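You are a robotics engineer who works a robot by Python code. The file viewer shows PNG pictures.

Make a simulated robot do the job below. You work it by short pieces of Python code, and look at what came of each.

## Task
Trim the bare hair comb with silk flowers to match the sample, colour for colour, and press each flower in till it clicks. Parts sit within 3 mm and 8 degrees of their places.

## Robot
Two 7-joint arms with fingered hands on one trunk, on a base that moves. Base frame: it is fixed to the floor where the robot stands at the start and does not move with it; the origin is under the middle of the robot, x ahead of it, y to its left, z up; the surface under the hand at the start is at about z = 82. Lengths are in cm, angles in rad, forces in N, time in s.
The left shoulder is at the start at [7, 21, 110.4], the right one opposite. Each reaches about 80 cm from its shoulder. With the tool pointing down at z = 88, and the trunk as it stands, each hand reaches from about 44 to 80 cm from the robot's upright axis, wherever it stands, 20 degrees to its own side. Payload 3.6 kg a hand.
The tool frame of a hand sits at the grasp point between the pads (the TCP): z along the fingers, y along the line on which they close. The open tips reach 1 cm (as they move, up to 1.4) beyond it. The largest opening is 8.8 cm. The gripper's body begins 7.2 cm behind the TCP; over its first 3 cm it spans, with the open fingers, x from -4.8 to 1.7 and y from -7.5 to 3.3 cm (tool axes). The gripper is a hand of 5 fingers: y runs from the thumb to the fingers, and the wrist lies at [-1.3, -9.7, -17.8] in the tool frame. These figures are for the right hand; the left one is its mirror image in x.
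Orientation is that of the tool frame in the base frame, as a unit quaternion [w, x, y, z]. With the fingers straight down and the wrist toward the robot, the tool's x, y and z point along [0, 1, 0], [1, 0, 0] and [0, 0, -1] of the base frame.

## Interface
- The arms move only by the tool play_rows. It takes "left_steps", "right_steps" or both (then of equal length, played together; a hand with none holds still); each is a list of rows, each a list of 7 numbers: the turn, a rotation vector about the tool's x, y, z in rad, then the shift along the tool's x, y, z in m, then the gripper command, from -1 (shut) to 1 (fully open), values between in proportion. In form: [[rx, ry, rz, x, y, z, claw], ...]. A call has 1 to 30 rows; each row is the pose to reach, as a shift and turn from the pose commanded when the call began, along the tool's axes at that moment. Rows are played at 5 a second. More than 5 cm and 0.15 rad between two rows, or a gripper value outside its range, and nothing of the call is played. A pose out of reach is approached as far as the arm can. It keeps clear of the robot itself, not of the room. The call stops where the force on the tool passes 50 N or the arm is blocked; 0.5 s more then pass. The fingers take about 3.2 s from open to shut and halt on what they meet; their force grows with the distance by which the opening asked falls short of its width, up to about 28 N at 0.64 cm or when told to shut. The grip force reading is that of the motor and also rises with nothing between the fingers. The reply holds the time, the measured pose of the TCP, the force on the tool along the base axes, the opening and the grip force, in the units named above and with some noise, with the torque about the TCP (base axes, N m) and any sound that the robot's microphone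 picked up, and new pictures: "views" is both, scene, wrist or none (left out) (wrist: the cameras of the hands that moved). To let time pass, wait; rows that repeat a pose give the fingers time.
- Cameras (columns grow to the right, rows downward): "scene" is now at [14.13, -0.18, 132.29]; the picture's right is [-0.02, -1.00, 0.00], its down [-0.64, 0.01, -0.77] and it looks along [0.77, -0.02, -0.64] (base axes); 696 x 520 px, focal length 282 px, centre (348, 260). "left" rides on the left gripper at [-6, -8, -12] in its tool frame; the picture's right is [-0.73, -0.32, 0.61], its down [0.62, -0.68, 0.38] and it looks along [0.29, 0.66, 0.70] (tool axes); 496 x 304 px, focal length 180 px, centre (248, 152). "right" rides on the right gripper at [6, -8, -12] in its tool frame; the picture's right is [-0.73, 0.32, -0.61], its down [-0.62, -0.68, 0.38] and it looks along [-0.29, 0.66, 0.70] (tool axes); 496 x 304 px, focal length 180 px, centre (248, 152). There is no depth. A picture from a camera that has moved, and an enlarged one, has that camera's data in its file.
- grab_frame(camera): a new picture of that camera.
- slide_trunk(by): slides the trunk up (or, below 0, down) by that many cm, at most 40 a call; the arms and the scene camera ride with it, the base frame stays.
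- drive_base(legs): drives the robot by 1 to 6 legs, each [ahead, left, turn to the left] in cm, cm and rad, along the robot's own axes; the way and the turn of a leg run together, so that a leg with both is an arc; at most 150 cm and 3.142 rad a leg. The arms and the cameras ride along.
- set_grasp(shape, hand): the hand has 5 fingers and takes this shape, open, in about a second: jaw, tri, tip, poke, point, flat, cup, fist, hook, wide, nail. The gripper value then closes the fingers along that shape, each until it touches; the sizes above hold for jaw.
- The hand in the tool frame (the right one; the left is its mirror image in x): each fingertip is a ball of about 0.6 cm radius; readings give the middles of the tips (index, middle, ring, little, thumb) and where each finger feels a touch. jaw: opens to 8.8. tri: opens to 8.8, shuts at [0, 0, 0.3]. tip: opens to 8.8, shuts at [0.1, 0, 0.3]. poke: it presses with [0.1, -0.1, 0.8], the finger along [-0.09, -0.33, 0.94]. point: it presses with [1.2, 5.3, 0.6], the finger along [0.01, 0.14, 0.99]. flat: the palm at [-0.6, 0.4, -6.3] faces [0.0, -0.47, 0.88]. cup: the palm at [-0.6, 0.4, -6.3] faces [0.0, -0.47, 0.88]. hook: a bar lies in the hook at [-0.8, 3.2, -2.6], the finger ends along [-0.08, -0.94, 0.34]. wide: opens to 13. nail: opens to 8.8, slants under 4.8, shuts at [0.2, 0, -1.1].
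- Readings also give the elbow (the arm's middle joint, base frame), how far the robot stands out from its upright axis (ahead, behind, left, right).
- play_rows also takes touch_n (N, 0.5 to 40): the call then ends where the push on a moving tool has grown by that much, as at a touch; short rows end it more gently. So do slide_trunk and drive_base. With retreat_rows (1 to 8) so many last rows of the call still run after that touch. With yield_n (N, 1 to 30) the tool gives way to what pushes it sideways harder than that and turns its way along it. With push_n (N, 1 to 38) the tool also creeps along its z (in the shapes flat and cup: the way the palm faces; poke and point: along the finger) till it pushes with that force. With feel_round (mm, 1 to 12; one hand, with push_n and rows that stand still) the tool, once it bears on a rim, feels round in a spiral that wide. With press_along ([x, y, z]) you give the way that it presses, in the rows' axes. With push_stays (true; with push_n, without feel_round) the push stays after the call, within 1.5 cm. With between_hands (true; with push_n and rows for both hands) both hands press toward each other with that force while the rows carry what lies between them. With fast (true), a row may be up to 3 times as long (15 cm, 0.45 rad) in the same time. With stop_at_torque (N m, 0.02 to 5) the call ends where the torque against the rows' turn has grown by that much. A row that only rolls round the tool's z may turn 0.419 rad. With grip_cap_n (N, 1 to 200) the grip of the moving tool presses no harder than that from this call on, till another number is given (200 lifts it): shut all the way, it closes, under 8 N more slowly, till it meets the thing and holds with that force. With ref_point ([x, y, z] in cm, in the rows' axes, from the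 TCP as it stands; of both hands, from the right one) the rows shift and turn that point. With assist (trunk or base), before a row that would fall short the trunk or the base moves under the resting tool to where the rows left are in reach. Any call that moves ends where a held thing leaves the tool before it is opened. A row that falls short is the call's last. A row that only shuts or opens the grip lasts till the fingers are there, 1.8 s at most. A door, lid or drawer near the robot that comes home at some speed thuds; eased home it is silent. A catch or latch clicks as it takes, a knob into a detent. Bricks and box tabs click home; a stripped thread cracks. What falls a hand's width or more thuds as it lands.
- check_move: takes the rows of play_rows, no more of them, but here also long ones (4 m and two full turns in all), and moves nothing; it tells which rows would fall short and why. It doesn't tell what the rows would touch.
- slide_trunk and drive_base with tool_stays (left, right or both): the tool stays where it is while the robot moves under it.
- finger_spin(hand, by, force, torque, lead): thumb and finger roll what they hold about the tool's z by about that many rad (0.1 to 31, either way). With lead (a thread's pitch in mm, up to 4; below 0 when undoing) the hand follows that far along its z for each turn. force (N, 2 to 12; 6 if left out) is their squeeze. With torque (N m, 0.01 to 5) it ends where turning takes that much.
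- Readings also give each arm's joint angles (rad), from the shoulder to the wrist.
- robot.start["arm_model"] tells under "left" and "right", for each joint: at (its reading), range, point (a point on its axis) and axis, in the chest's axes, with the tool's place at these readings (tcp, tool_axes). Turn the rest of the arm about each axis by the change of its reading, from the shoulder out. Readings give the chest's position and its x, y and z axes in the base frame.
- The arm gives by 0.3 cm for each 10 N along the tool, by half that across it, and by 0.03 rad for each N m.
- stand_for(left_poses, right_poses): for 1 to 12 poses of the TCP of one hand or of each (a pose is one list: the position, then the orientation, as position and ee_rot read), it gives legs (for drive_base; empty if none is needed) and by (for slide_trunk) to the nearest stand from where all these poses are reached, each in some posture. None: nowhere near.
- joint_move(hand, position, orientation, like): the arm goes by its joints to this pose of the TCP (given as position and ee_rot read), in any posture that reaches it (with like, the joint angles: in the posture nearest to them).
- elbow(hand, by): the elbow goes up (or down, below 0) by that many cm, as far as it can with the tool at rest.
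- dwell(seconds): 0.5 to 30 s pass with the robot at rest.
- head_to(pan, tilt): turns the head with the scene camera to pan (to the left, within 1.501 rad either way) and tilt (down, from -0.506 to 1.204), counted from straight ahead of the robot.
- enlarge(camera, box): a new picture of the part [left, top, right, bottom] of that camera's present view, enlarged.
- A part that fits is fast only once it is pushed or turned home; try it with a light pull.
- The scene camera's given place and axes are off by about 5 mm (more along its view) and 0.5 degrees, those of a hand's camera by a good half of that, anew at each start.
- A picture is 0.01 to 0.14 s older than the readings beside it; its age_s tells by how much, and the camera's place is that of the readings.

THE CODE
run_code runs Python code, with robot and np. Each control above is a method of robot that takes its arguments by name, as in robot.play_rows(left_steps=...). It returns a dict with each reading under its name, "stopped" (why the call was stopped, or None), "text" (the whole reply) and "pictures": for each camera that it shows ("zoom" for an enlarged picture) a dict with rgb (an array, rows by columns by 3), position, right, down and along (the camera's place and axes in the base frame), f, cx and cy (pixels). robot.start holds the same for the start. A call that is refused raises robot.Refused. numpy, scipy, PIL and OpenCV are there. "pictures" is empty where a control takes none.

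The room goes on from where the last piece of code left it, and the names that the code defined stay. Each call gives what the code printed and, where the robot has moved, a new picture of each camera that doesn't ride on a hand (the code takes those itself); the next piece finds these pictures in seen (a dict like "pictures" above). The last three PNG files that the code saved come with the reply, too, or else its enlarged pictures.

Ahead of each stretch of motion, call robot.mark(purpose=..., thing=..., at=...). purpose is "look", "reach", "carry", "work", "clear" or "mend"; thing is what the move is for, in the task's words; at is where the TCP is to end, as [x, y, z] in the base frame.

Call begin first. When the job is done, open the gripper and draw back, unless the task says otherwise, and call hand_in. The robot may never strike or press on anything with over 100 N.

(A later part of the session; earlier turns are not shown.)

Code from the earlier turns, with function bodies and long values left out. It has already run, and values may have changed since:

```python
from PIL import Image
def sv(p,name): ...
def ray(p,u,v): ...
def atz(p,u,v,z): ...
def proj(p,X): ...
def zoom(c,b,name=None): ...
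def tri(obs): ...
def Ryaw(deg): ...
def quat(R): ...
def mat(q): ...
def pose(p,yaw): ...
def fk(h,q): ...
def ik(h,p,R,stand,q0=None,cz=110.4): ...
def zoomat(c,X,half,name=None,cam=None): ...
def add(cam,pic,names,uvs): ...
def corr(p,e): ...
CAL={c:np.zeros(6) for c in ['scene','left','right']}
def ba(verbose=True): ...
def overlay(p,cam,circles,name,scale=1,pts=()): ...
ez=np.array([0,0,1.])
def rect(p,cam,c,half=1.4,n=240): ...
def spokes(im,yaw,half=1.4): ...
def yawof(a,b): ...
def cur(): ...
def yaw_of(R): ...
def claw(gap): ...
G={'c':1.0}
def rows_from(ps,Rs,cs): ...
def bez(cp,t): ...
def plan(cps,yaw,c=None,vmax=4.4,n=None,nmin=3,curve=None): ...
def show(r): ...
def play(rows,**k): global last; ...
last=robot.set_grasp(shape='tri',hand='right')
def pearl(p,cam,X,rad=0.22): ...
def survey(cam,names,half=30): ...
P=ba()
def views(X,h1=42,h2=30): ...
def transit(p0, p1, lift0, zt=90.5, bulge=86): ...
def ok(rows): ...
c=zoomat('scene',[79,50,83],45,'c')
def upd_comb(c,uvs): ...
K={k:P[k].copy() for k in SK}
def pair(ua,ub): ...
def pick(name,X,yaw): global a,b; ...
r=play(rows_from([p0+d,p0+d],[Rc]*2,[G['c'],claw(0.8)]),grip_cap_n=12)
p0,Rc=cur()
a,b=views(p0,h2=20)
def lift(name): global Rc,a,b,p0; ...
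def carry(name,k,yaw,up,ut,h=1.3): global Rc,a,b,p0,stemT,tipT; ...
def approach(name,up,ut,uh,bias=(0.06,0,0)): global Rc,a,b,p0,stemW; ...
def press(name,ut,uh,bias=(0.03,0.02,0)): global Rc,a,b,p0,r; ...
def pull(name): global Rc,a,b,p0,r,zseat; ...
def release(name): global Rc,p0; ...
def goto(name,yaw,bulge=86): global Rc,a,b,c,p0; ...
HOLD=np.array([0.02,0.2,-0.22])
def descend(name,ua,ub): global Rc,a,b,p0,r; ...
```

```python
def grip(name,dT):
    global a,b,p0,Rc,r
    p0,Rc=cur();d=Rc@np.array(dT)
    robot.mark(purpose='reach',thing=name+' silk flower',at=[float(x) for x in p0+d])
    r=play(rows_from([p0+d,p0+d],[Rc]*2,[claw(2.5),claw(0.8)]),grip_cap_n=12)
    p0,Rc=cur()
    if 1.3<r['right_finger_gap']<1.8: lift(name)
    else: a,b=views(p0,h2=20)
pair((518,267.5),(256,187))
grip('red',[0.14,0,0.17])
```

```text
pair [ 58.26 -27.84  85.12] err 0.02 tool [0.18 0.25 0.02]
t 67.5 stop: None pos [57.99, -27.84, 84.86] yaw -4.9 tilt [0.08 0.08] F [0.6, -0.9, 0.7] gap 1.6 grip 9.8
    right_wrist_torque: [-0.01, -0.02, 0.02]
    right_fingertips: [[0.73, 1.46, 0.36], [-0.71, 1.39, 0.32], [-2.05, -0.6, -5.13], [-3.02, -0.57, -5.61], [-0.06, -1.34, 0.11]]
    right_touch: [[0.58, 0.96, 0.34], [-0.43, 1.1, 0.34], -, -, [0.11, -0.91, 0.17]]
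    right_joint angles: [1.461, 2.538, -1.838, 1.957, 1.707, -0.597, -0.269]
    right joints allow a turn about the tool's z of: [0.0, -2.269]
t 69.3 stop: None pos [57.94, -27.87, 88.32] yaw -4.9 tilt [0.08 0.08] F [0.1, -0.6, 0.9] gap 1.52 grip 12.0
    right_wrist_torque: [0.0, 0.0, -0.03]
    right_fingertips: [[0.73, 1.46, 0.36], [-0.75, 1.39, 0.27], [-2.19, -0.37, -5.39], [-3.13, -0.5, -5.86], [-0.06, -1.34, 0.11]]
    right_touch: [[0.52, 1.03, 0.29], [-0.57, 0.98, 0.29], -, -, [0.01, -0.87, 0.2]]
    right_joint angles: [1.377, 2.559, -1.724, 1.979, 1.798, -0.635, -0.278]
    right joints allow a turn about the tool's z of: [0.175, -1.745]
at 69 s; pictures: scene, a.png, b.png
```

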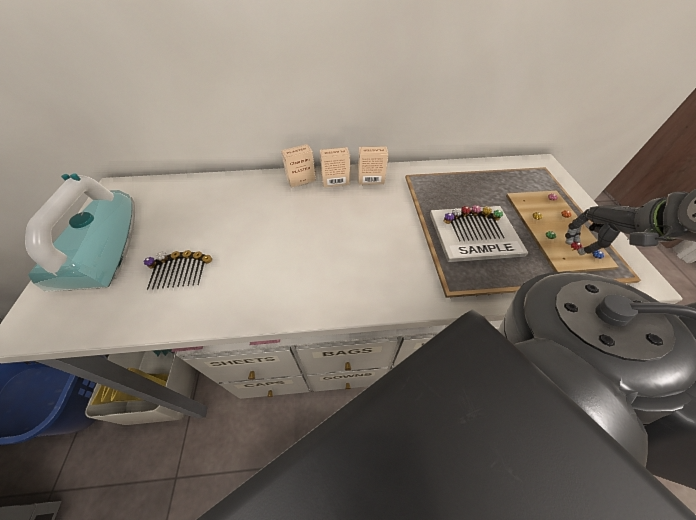

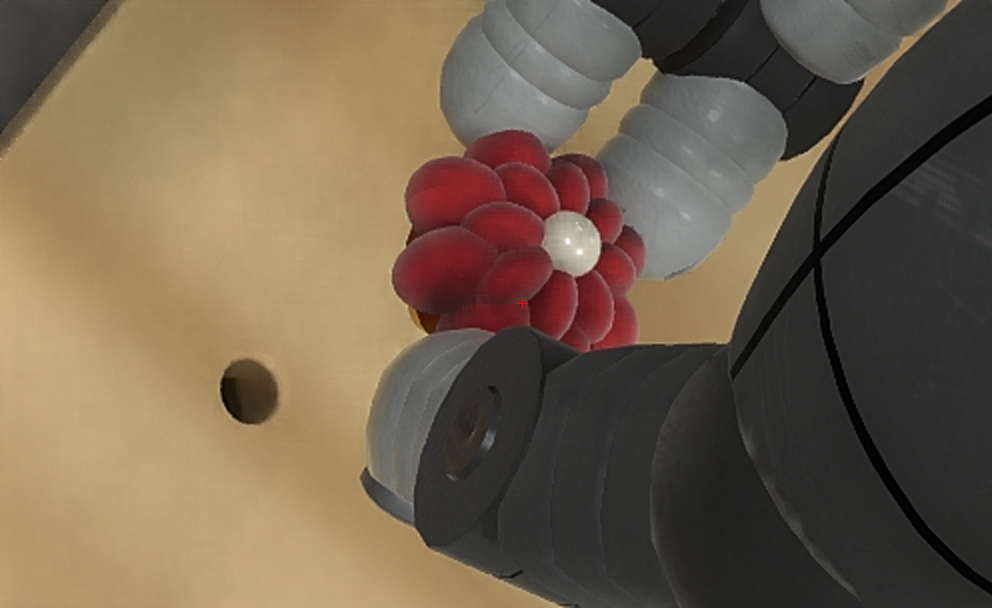

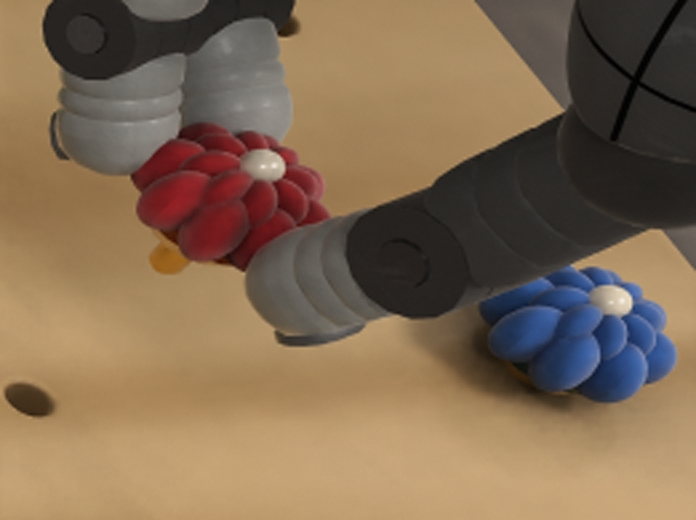

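```python
carry('red','k2',-4.5,((571,243),(262,165)),((431,311),(168,259)))
```

```text
pair [ 58.42 -28.    88.46] err 0.08 tool [-0.09  0.49 -0.14]
pair [ 58.42 -28.05  86.58] err 0.06 tool [-0.14  0.49  1.74]
stem [-0.05  0.01  1.88] lean 1.7
24 every row is in reach
t 75.6 stop: None pos [81.6, 50.97, 85.83] yaw -4.8 tilt [ 0.16 -0.01] F [0.0, 0.0, 0.1] gap 1.61 grip 12.5
    right_wrist_torque: [-0.01, 0.01, 0.02]
    right_fingertips: [[0.73, 1.46, 0.36], [-0.86, 1.29, 0.19], [-2.19, -0.37, -5.39], [-3.13, -0.5, -5.86], [-0.06, -1.34, 0.11]]
    right_touch: [[0.58, 1.07, 0.23], [-0.57, 1.04, 0.21], -, -, [0.07, -0.89, 0.26]]
    right_joint angles: [1.574, -0.07, -1.834, 1.035, 1.044, -1.354, 1.667]
    right joints allow a turn about the tool's z of: [0.349, -1.92]
err [ 0.16 -0.14  0.14]
at 76 s; pictures: scene, a.png, b.png
```

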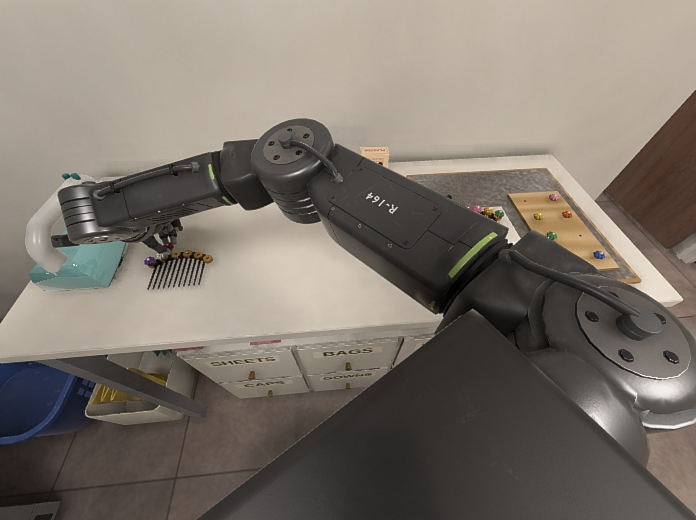

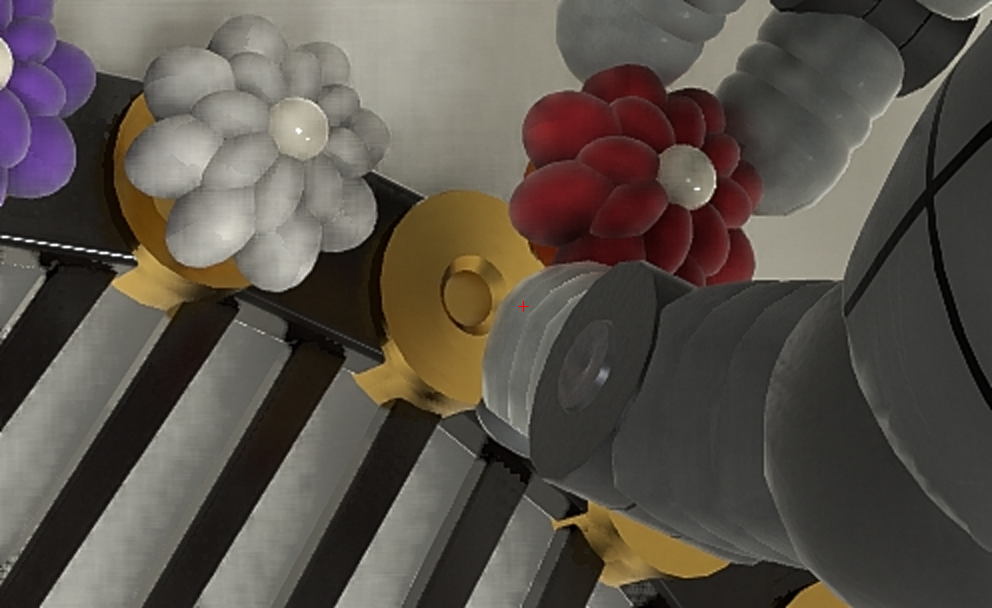

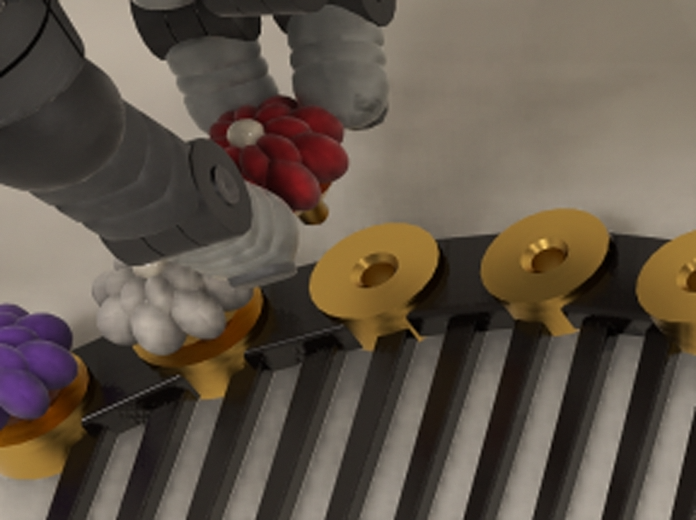

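```python
approach('red',((686,177),(245,133)),((551,244),(313,212)),((474,295),(374,270)),bias=(0.02,0,0))
```

```text
pair [81.96 51.16 85.95] err 0.08 tool [ 0.22  0.35 -0.12]
pair [81.96 51.1  84.12] err 0.06 tool [0.16 0.35 1.71]
pair [81.98 50.91 82.69] err 0.07 tool [-0.02  0.37  3.14]
stem [ 0.   -0.06 -1.83] offset [ 0.01 -0.19 -1.43]
t 76.8 stop: None pos [81.61, 50.96, 84.66] yaw -4.8 tilt [ 0.16 -0.17] F [-0.2, -0.3, -1.2] gap 1.54 grip 12.4
    right_wrist_torque: [-0.03, 0.02, 0.03]
    right_fingertips: [[0.69, 1.3, 0.33], [-0.86, 1.29, 0.19], [-2.19, -0.37, -5.39], [-3.13, -0.5, -5.86], [-0.06, -1.34, 0.11]]
    right_touch: [[0.46, 0.98, 0.31], [-0.62, 1.08, 0.22], -, -, [0.02, -0.89, 0.21]]
    right_joint angles: [1.52, -0.061, -1.784, 1.031, 0.972, -1.37, 1.656]
    right joints allow a turn about the tool's z of: [0.349, -1.92]
at 77 s; pictures: scene, a.png, b.png
```

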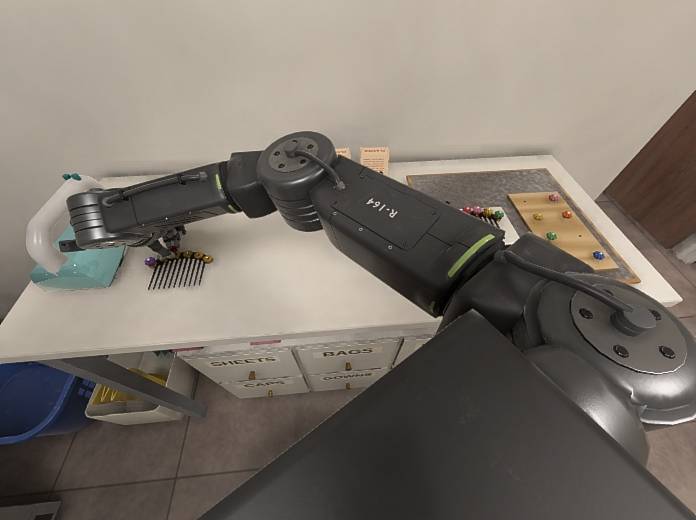

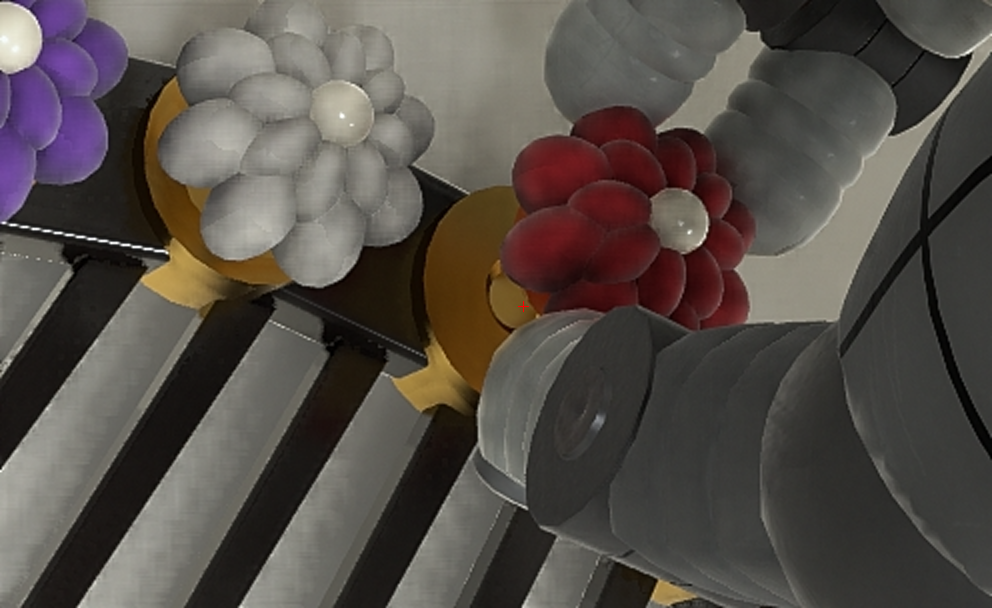

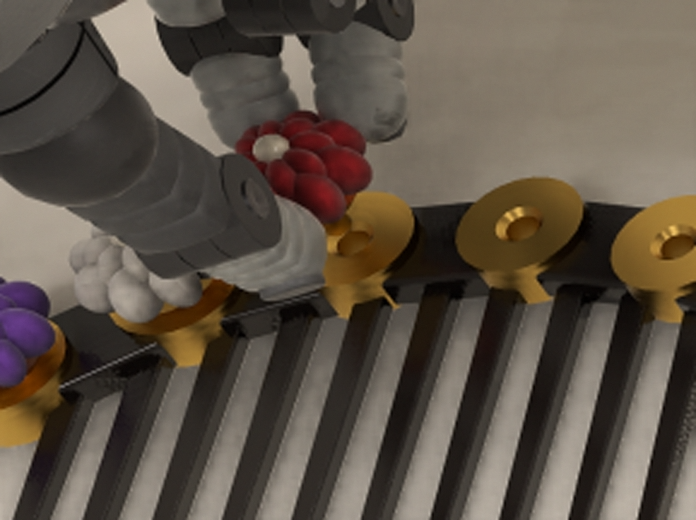

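```python
press('red',((543,286),(339,226)),((521,296),(349,240)),bias=(0.02,0,0))
Image.open('a.png').save('c.png')
if 'snap' in r['text']: pull('red')
```

```text
pair [81.83 50.86 83.12] err 0.05 tool [-0.08  0.22  1.54]
pair [81.82 50.86 82.81] err 0.05 tool [-0.08  0.21  1.86]
offset [-0.01  0.   -0.31]
t 78.9 stop: None pos [81.64, 50.65, 83.7] yaw -4.8 tilt [ 0.16 -0.01] F [0.4, 0.7, 6.5] gap 1.54 grip 11.5
    right_wrist_torque: [0.05, 0.03, 0.01]
    right_fingertips: [[0.72, 1.33, 0.31], [-0.86, 1.29, 0.19], [-2.19, -0.37, -5.39], [-3.13, -0.5, -5.86], [-0.07, -1.32, 0.17]]
    right_touch: [[0.56, 1.0, 0.36], [-0.57, 0.93, 0.24], -, -, [-0.01, -0.93, 0.16]]
    right_joint angles: [1.501, -0.063, -1.789, 1.021, 0.958, -1.356, 1.66]
    right joints allow a turn about the tool's z of: [0.349, -1.92]
    heard: snap
t 79.8 stop: None pos [81.72, 50.82, 84.12] yaw -4.8 tilt [ 0.16 -0.01] F [-0.3, 0.3, -1.3] gap 1.53 grip 11.7
    right_wrist_torque: [0.01, -0.02, -0.03]
    right_fingertips: [[0.71, 1.3, 0.24], [-0.86, 1.29, 0.19], [-2.19, -0.37, -5.39], [-3.13, -0.5, -5.86], [-0.07, -1.32, 0.17]]
    right_touch: [[0.52, 1.02, 0.33], [-0.65, 0.98, 0.26], -, -, [0.0, -0.88, 0.25]]
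    right_joint angles: [1.508, -0.058, -1.782, 1.033, 0.96, -1.368, 1.658]
    right joints allow a turn about the tool's z of: [0.349, -1.92]
at 80 s; pictures: scene, c.png, a.png, b.png
```

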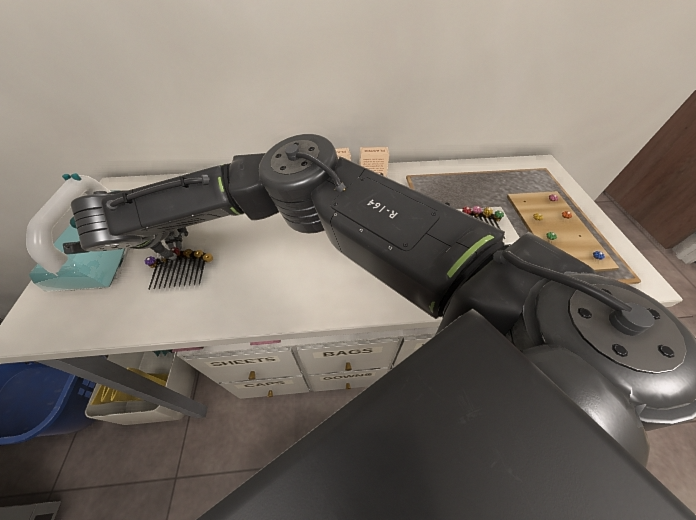

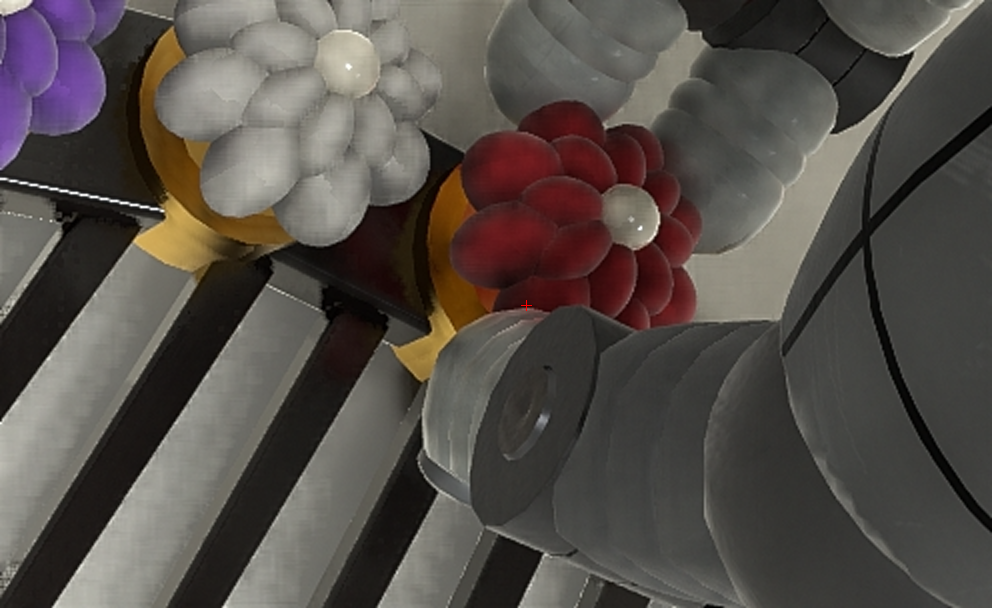

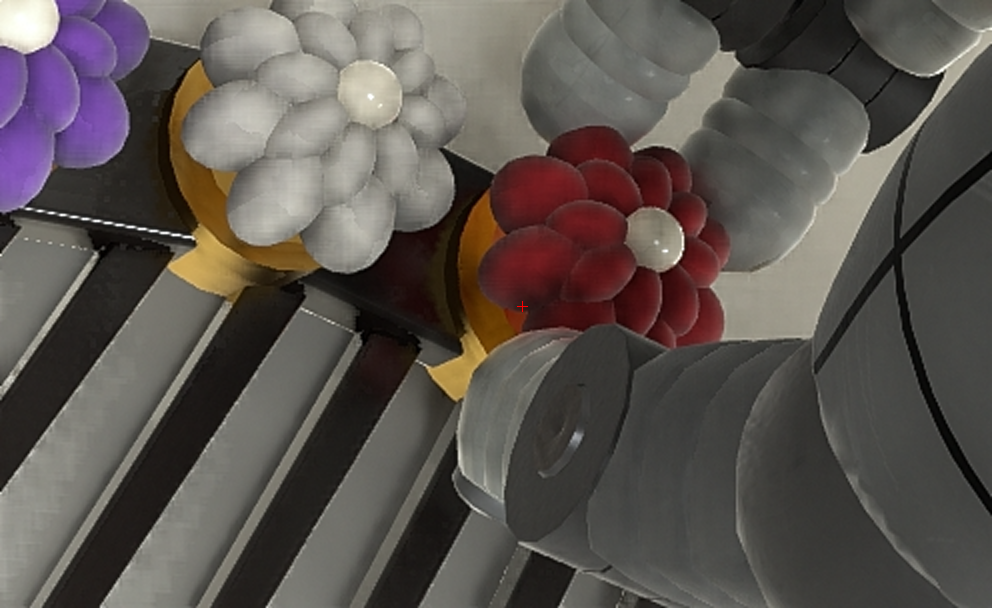

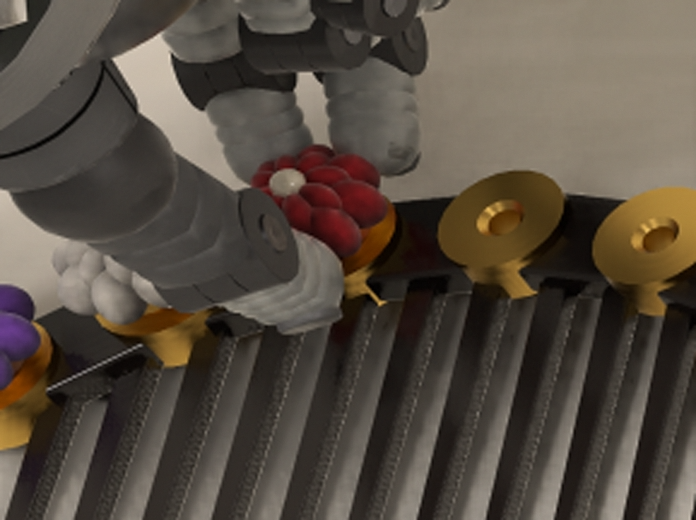

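```python
for k,y in [('k3',-5),('k4',-12),('k5',-24)]: ok(plan([K[k]+4*ez],y))
zseat+=0.05
release('red');goto('pink',-5)
```

```text
3 every row is in reach
3 every row is in reach
6 every row is in reach
t 81.8 stop: None pos [81.63, 50.78, 83.88] yaw -4.8 tilt [ 0.16 -0.17] F [0.0, -0.3, 0.1] gap 3.24 grip 0.0
    right_wrist_torque: [-0.02, 0.0, 0.01]
    right_fingertips: [[0.66, 2.21, 0.32], [-0.69, 2.28, 0.27], [-2.09, -0.54, -4.78], [-3.13, -0.69, -5.37], [-0.09, -2.27, 0.22]]
    right_joint angles: [1.501, -0.061, -1.784, 1.023, 0.956, -1.361, 1.656]
    right joints allow a turn about the tool's z of: [0.349, -1.92]
25 every row is in reach
t 88.0 stop: None pos [74.77, -37.9, 87.54] yaw -4.8 tilt [0.08 0.08] F [-1.2, -0.2, -0.4] gap 3.24 grip 0.0
    right_wrist_torque: [0.01, -0.01, 0.03]
    right_fingertips: [[0.66, 2.21, 0.32], [-0.69, 2.28, 0.27], [-2.09, -0.54, -4.78], [-3.03, -0.67, -5.24], [-0.09, -2.27, 0.22]]
    right_joint angles: [2.131, 1.983, -1.92, 1.131, 1.578, -1.04, -0.463]
    right joints allow a turn about the tool's z of: [1.396, -0.524]
err [ 0.16  0.12 -0.31]
at 88 s; pictures: scene, a.png, b.png, c.png
```

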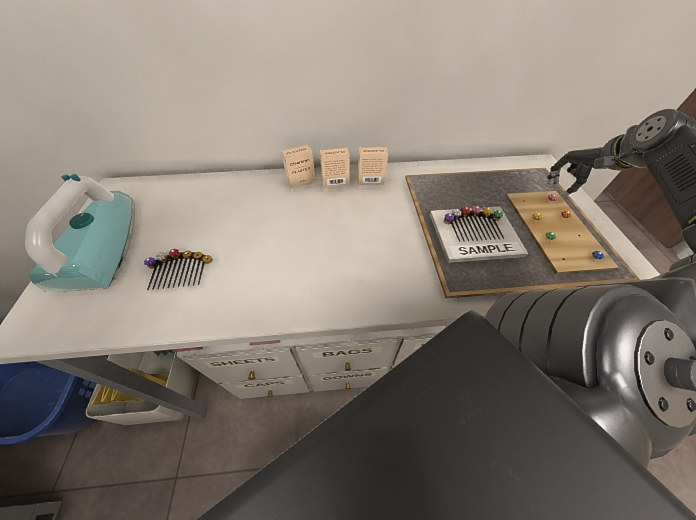

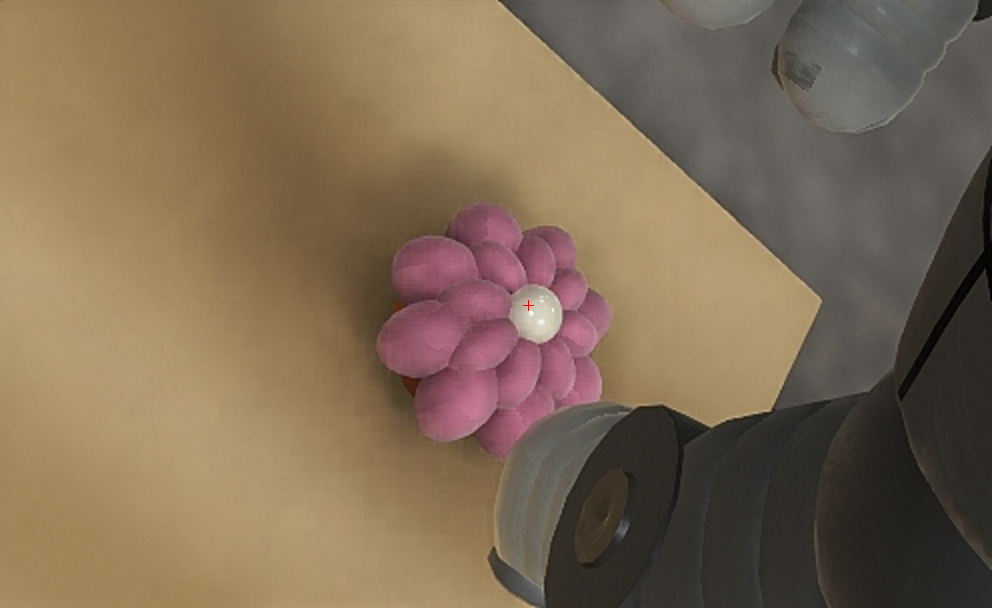

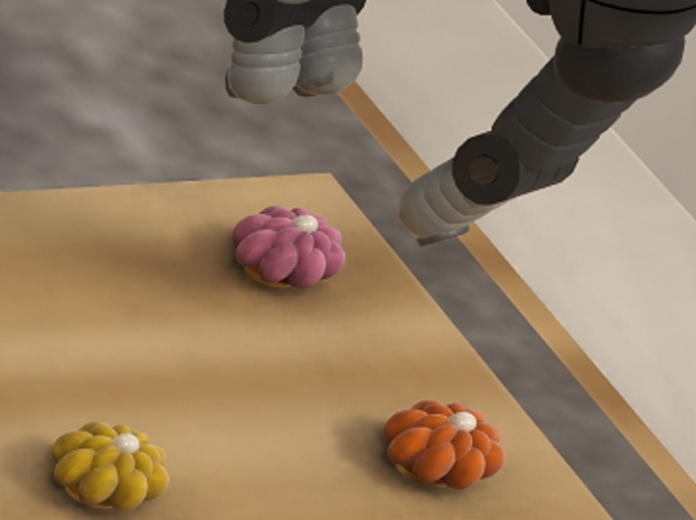

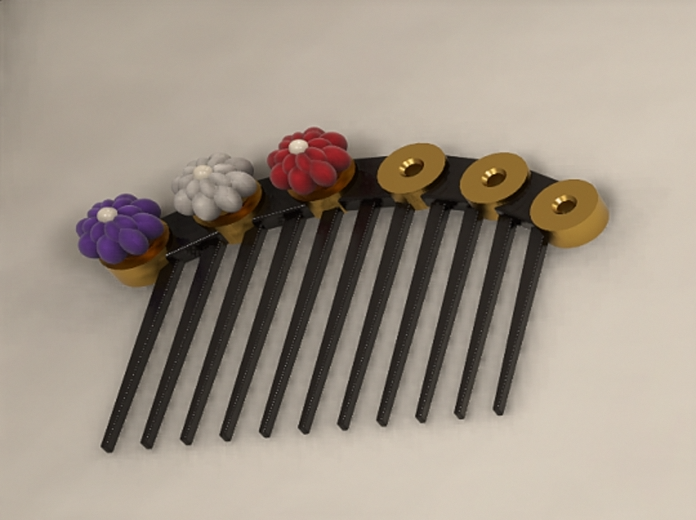

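```python
upd_comb(c,dict(k3=(411,168),k4=(493,177),k5=(564,205)))
HOLD=np.array([0.04,0.22,-0.2])
descend('pink',(536,314),(305,223))
```

```text
k3 [81.62 48.49 82.65] [0.2  0.03 0.  ]
k4 [80.68 46.26 82.65] [ 0.29  0.01 -0.  ]
k5 [79.13 44.32 82.65] [ 0.31 -0.03  0.  ]
pair [ 74.85 -38.17  85.01] err 0.04 tool [-0.26  0.1   2.53]
[ 74.73 -38.11  85.15]
6 every row is in reach
t 90.2 stop: None pos [74.36, -38.19, 85.0] yaw -4.8 tilt [ 0.16 -0.01] F [-0.4, -0.2, 0.0] gap 2.92 grip 0.0
    right_wrist_torque: [-0.02, -0.01, -0.01]
    right_fingertips: [[0.67, 1.97, 0.36], [-0.72, 2.01, 0.35], [-2.09, -0.54, -4.78], [-3.03, -0.67, -5.24], [-0.03, -2.09, 0.18]]
    right_joint angles: [2.194, 1.997, -2.018, 1.098, 1.593, -0.991, -0.508]
    right joints allow a turn about the tool's z of: [1.571, -0.524]
pearl in tool [547.57 241.17] [ 0.14  0.44 -0.15]
pearl in tool [547.57 241.17] [ 0.18  0.4  -0.22]
at 90 s; pictures: scene, a.png, b.png
```

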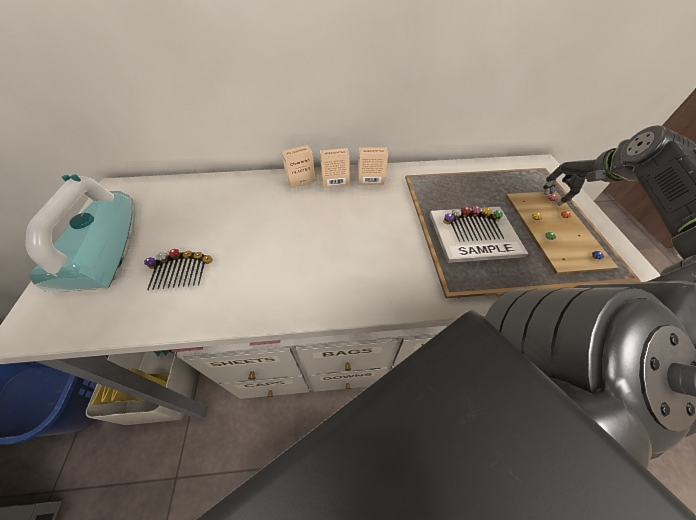

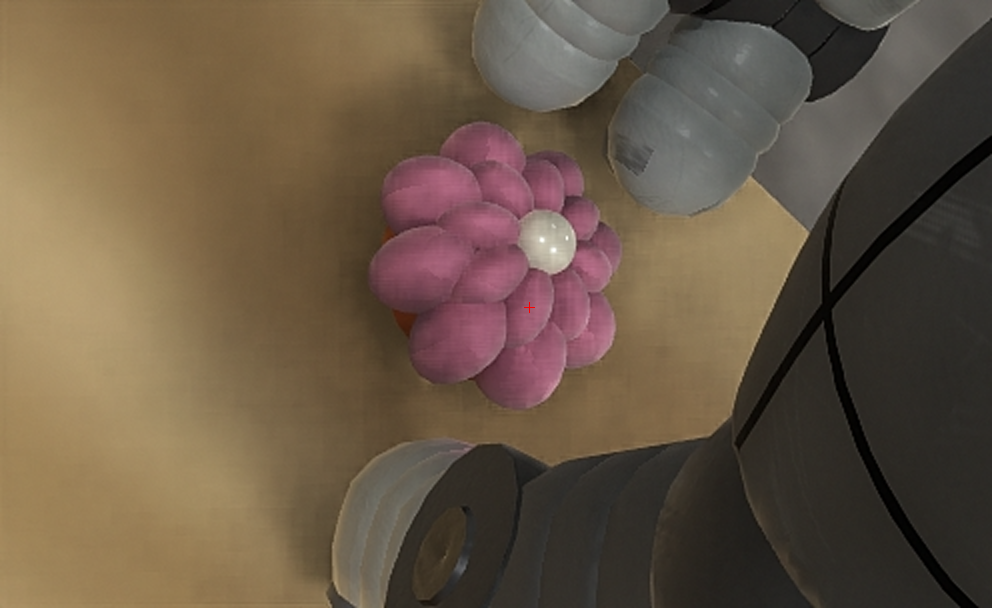

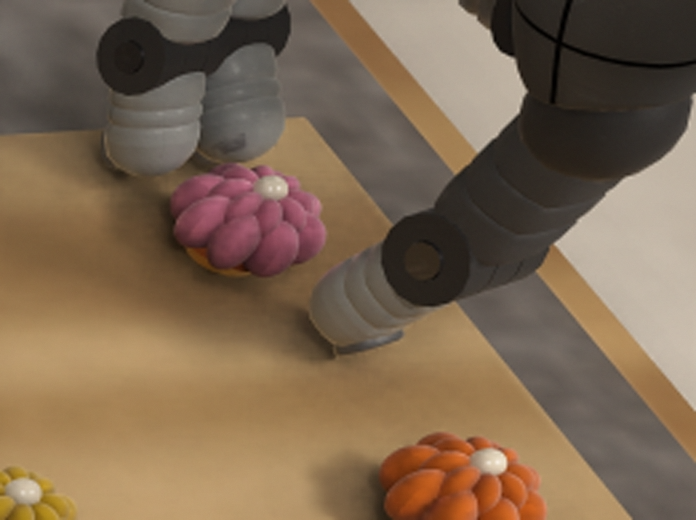

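```python
pair((547.5,241),(271,187))
grip('pink',[0.08,0.16,0.04])
```

```text
pair [ 74.89 -38.15  85.03] err 0.01 tool [ 0.08  0.52 -0.02]
t 91.8 stop: None pos [74.77, -38.1, 84.97] yaw -4.8 tilt [0.08 0.08] F [-0.7, 1.1, 0.0] gap 1.62 grip 8.2
    right_wrist_torque: [0.02, 0.02, -0.01]
    right_fingertips: [[0.7, 1.31, 0.23], [-0.89, 1.01, 0.24], [-2.04, -0.63, -5.04], [-3.0, -0.71, -5.62], [-0.05, -1.41, 0.17]]
    right_touch: [[0.48, 0.97, 0.3], [-0.55, 0.8, 0.24], -, -, [0.11, -0.94, 0.15]]
    right_joint angles: [2.201, 1.988, -2.028, 1.089, 1.597, -0.988, -0.508]
    right joints allow a turn about the tool's z of: [1.571, -0.524]
t 93.7 stop: None pos [74.51, -38.12, 88.55] yaw -4.8 tilt [0.08 0.08] F [-0.5, 0.5, 0.5] gap 1.69 grip 8.2
    right_wrist_torque: [-0.01, 0.0, 0.01]
    right_fingertips: [[0.75, 1.41, 0.22], [-0.89, 1.01, 0.24], [-2.12, -0.42, -5.49], [-3.1, -0.35, -6.07], [-0.05, -1.41, 0.17]]
    right_touch: [[0.54, 1.02, 0.33], [-0.42, 0.84, 0.18], -, -, [0.15, -1.02, 0.18]]
    right_joint angles: [2.143, 1.984, -1.895, 1.127, 1.56, -1.072, -0.466]
    right joints allow a turn about the tool's z of: [1.396, -0.524]
at 94 s; pictures: scene, a.png, b.png
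```

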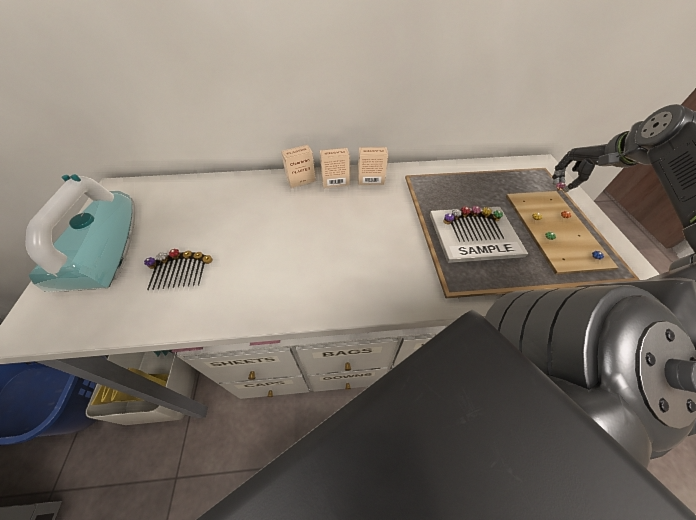

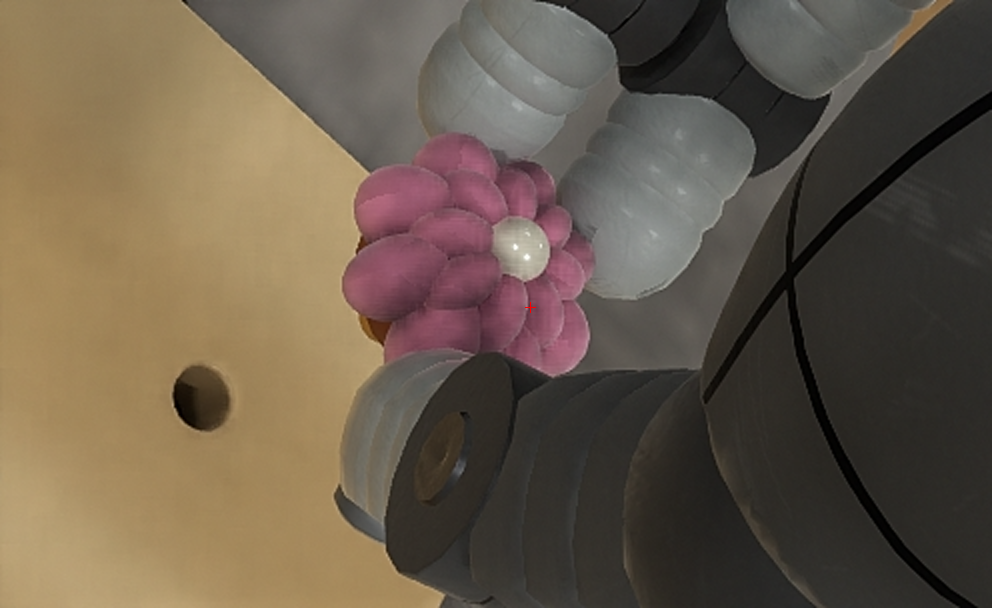

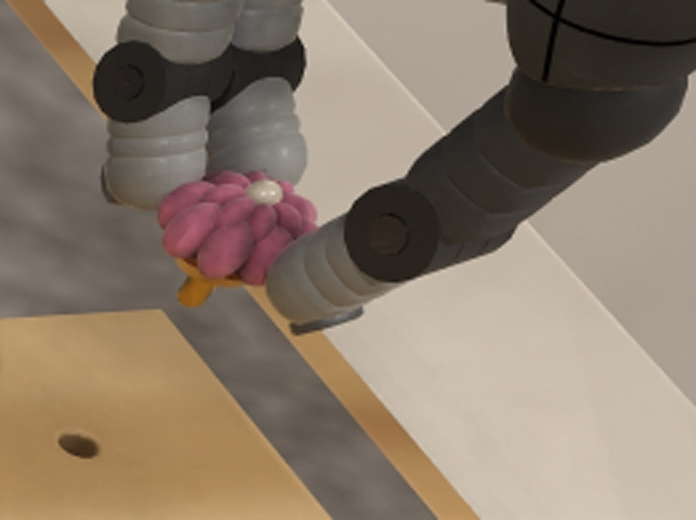

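```python
Xp=pair((520,248),(264,192));Xt=pair((382,320),(192,295))
def pix(a,X):
    bb=pearl(a,'right',X);return (bb[1]-[a['cx'],a['cy']])/a['f']*15.5,2*bb[1]
u0=pix(a,Xp)
last=robot.dwell(seconds=1.0);show(last)
p0,Rc=cur();a,b=views(p0,h2=20);u1=pix(a,Xp)
with np.printoptions(precision=3): print(u0,u1)
```

```text
pair [ 74.71 -37.77  88.76] err 0.03 tool [ 0.36  0.17 -0.21]
pair [ 74.69 -37.85  86.87] err 0.03 tool [0.28 0.16 1.68]
t 94.7 stop: None pos [74.54, -38.14, 88.53] yaw -4.8 tilt [0.08 0.08] F [-0.1, 0.2, 0.7] gap 1.69 grip 8.1
    right_mean force: [0.21, -0.14, 0.28]
    right_wrist_torque: [0.02, 0.02, 0.0]
    right_fingertips: [[0.75, 1.41, 0.22], [-0.8, 1.17, 0.17], [-2.12, -0.42, -5.49], [-3.1, -0.35, -6.07], [-0.09, -1.38, 0.24]]
    right_touch: [[0.47, 0.98, 0.34], [-0.51, 0.82, 0.19], -, -, [0.04, -1.01, 0.22]]
    right_joint angles: [2.143, 1.983, -1.895, 1.126, 1.562, -1.07, -0.468]
(array([-0.151,  2.606]), array([522.333, 248.122])) (array([-0.129,  2.614]), array([525.284, 249.205]))
at 95 s; pictures: scene, a.png, b.png
```

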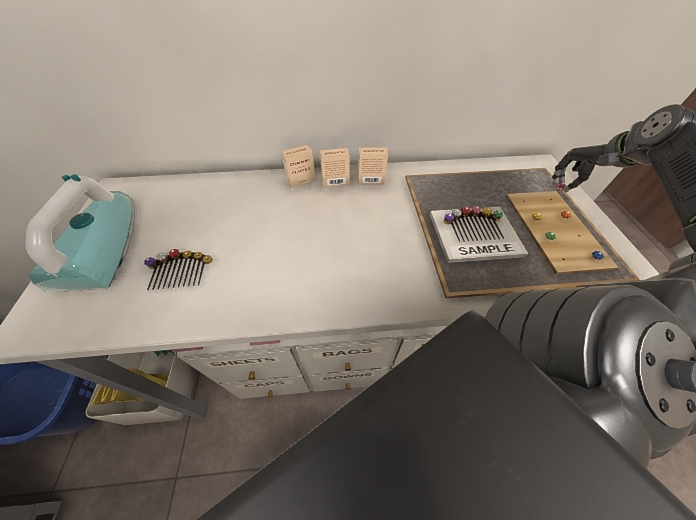

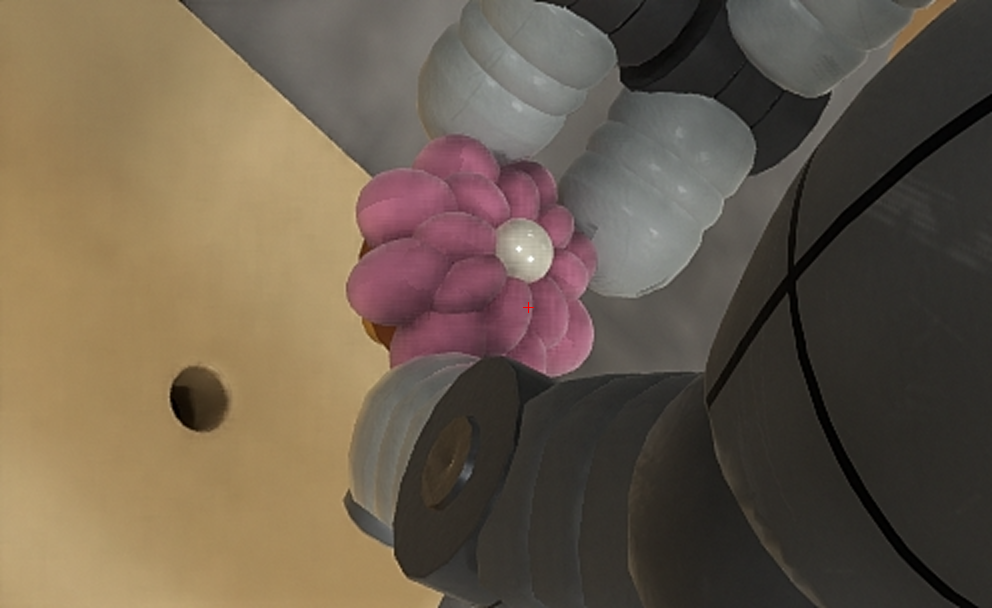

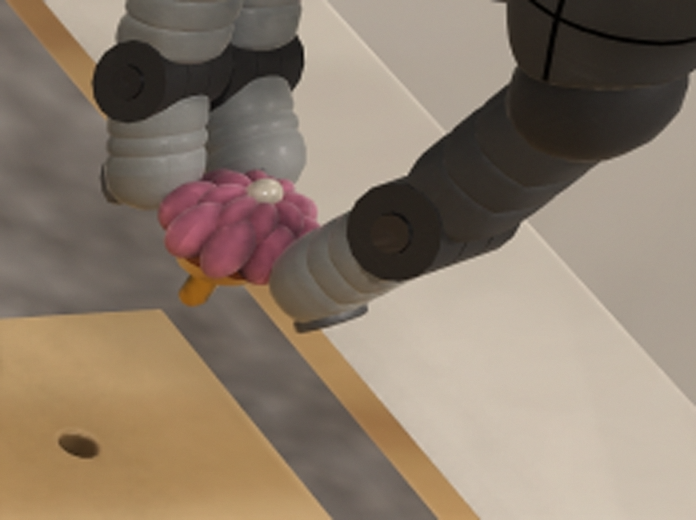

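```python
a0=a
last=robot.dwell(seconds=1.0);show(last)
p0,Rc=cur();a,b=views(p0,h2=20);u2=pix(a,Xp)
with np.printoptions(precision=3): print(u1,u2,a0['cx'],a['cx'],a0['cy'],a['cy'])
```

```text
t 95.7 stop: None pos [74.54, -38.14, 88.53] yaw -4.8 tilt [0.08 0.08] F [0.3, -0.1, -0.1] gap 1.69 grip 8.1
    right_mean force: [-0.04, 0.04, 0.19]
    right_wrist_torque: [0.02, 0.02, 0.0]
    right_fingertips: [[0.75, 1.41, 0.22], [-0.8, 1.17, 0.17], [-2.12, -0.42, -5.49], [-3.1, -0.35, -6.07], [-0.09, -1.38, 0.24]]
    right_touch: [[0.49, 0.99, 0.32], [-0.54, 0.86, 0.22], -, -, [-0.01, -1.0, 0.2]]
    right_joint angles: [2.143, 1.983, -1.895, 1.126, 1.562, -1.07, -0.468]
(array([-0.129,  2.614]), array([525.284, 249.205])) (array([-0.131,  2.614]), array([525.054, 249.251])) 271.4 271.4 -52.6 -52.6
at 96 s; pictures: scene, a.png, b.png
```

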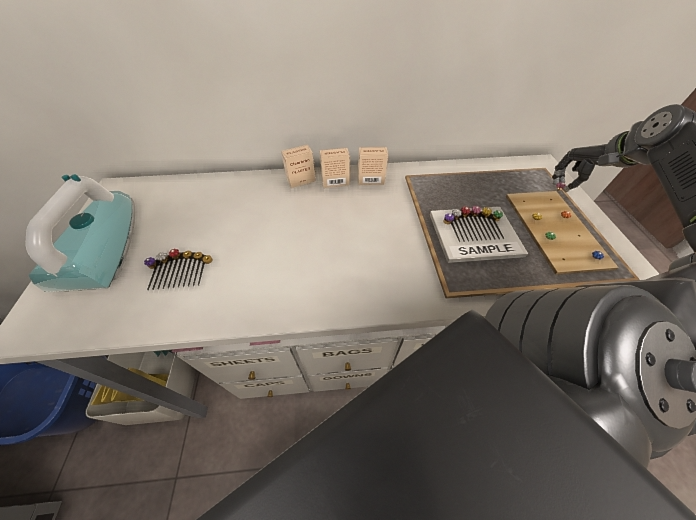

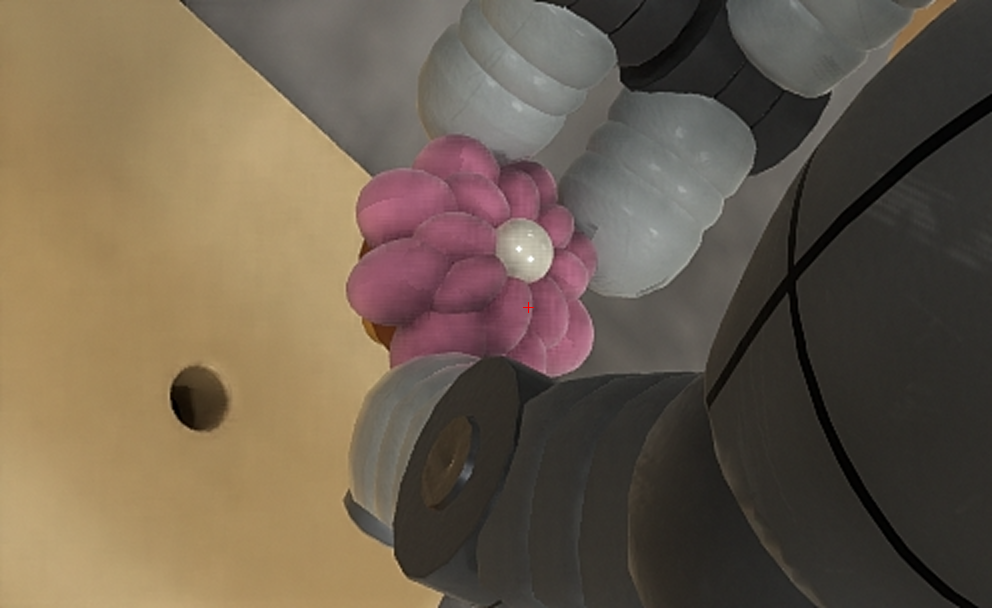

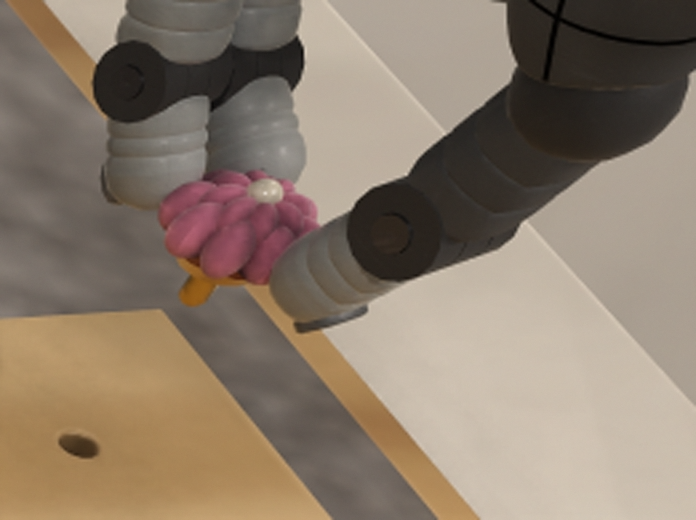

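```python
carry('pink','k3',-4.8,((524,249),(264,191)),((385,322),(193,294)))
```

```text
pair [ 74.77 -37.85  88.72] err 0.04 tool [ 0.31  0.2  -0.19]
pair [ 74.73 -37.91  86.85] err 0.03 tool [0.24 0.17 1.68]
stem [-0.07 -0.03  1.88] lean 2.4
24 every row is in reach
t 101.6 stop: None pos [81.69, 48.45, 85.68] yaw -4.9 tilt [-0.08  0.08] F [-0.3, -0.1, -0.1] gap 1.36 grip 7.9
    right_wrist_torque: [-0.01, 0.0, -0.01]
    right_fingertips: [[0.68, 1.33, 0.45], [-0.66, 1.02, 0.24], [-2.12, -0.42, -5.49], [-3.1, -0.35, -6.07], [0.13, -1.52, 0.23]]
    right_touch: [[0.58, 0.98, 0.5], [-0.42, 0.81, 0.28], -, -, [0.19, -1.0, 0.33]]
    right_joint angles: [1.712, -0.017, -2.049, 1.182, 1.216, -1.241, 1.775]
    right joints allow a turn about the tool's z of: [0.524, -2.094]
err [0.26 0.19 0.05]
at 102 s; pictures: scene, a.png, b.png
```

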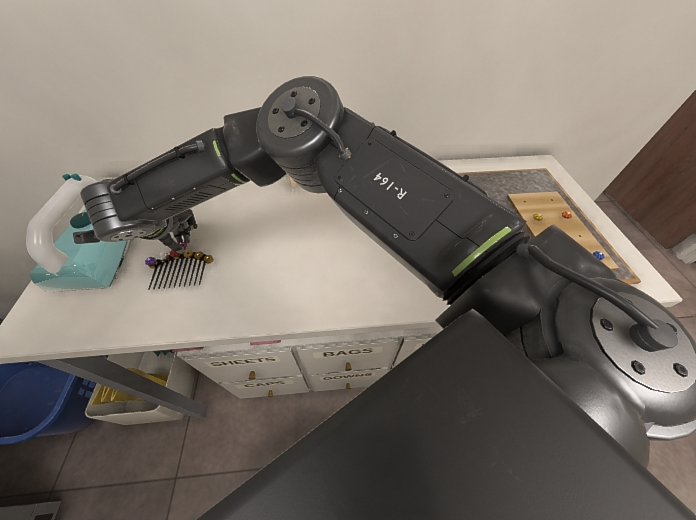

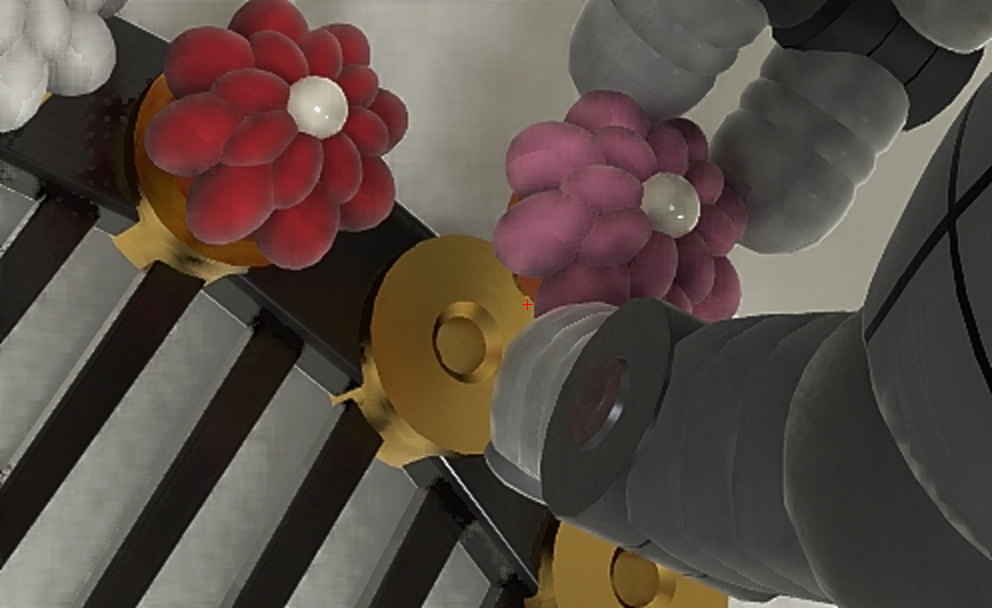

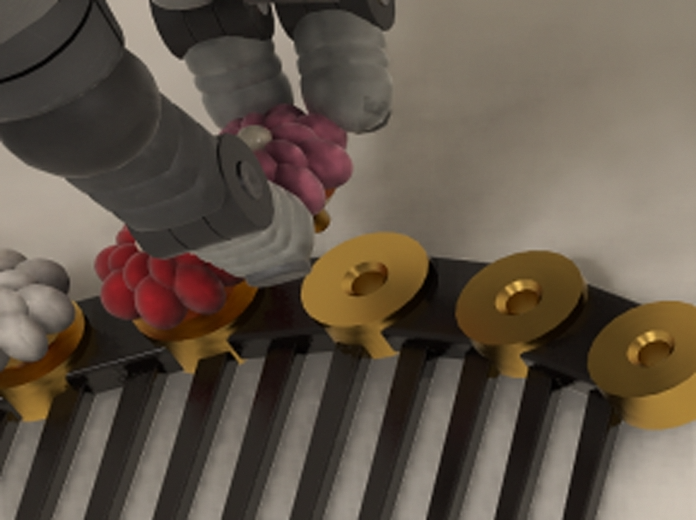

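```python
approach('pink',((670,205),(254,138)),((536,275),(316,220)),((467,342),(365,279)),bias=(0.02,0,0.05))
```

```text
pair [81.82 48.66 85.79] err 0.02 tool [ 0.22  0.12 -0.11]
pair [81.78 48.6  83.96] err 0.02 tool [0.16 0.08 1.72]
pair [81.58 48.42 82.75] err 0.03 tool [-0.05 -0.1   2.93]
stem [-0.04 -0.05 -1.83] offset [-0.2  -0.19 -1.2 ]
t 102.7 stop: None pos [81.61, 48.11, 84.86] yaw -4.9 tilt [-0.08  0.08] F [0.2, -0.1, -0.7] gap 1.36 grip 8.3
    right_wrist_torque: [0.05, 0.0, -0.01]
    right_fingertips: [[0.68, 1.33, 0.45], [-0.66, 1.02, 0.24], [-2.12, -0.42, -5.49], [-3.1, -0.35, -6.07], [0.1, -1.4, 0.22]]
    right_touch: [[0.55, 1.02, 0.39], [-0.45, 0.75, 0.29], -, -, [0.07, -0.96, 0.29]]
    right_joint angles: [1.698, -0.012, -2.058, 1.19, 1.199, -1.234, 1.791]
    right joints allow a turn about the tool's z of: [0.524, -2.094]
at 103 s; pictures: scene, a.png, b.png
```

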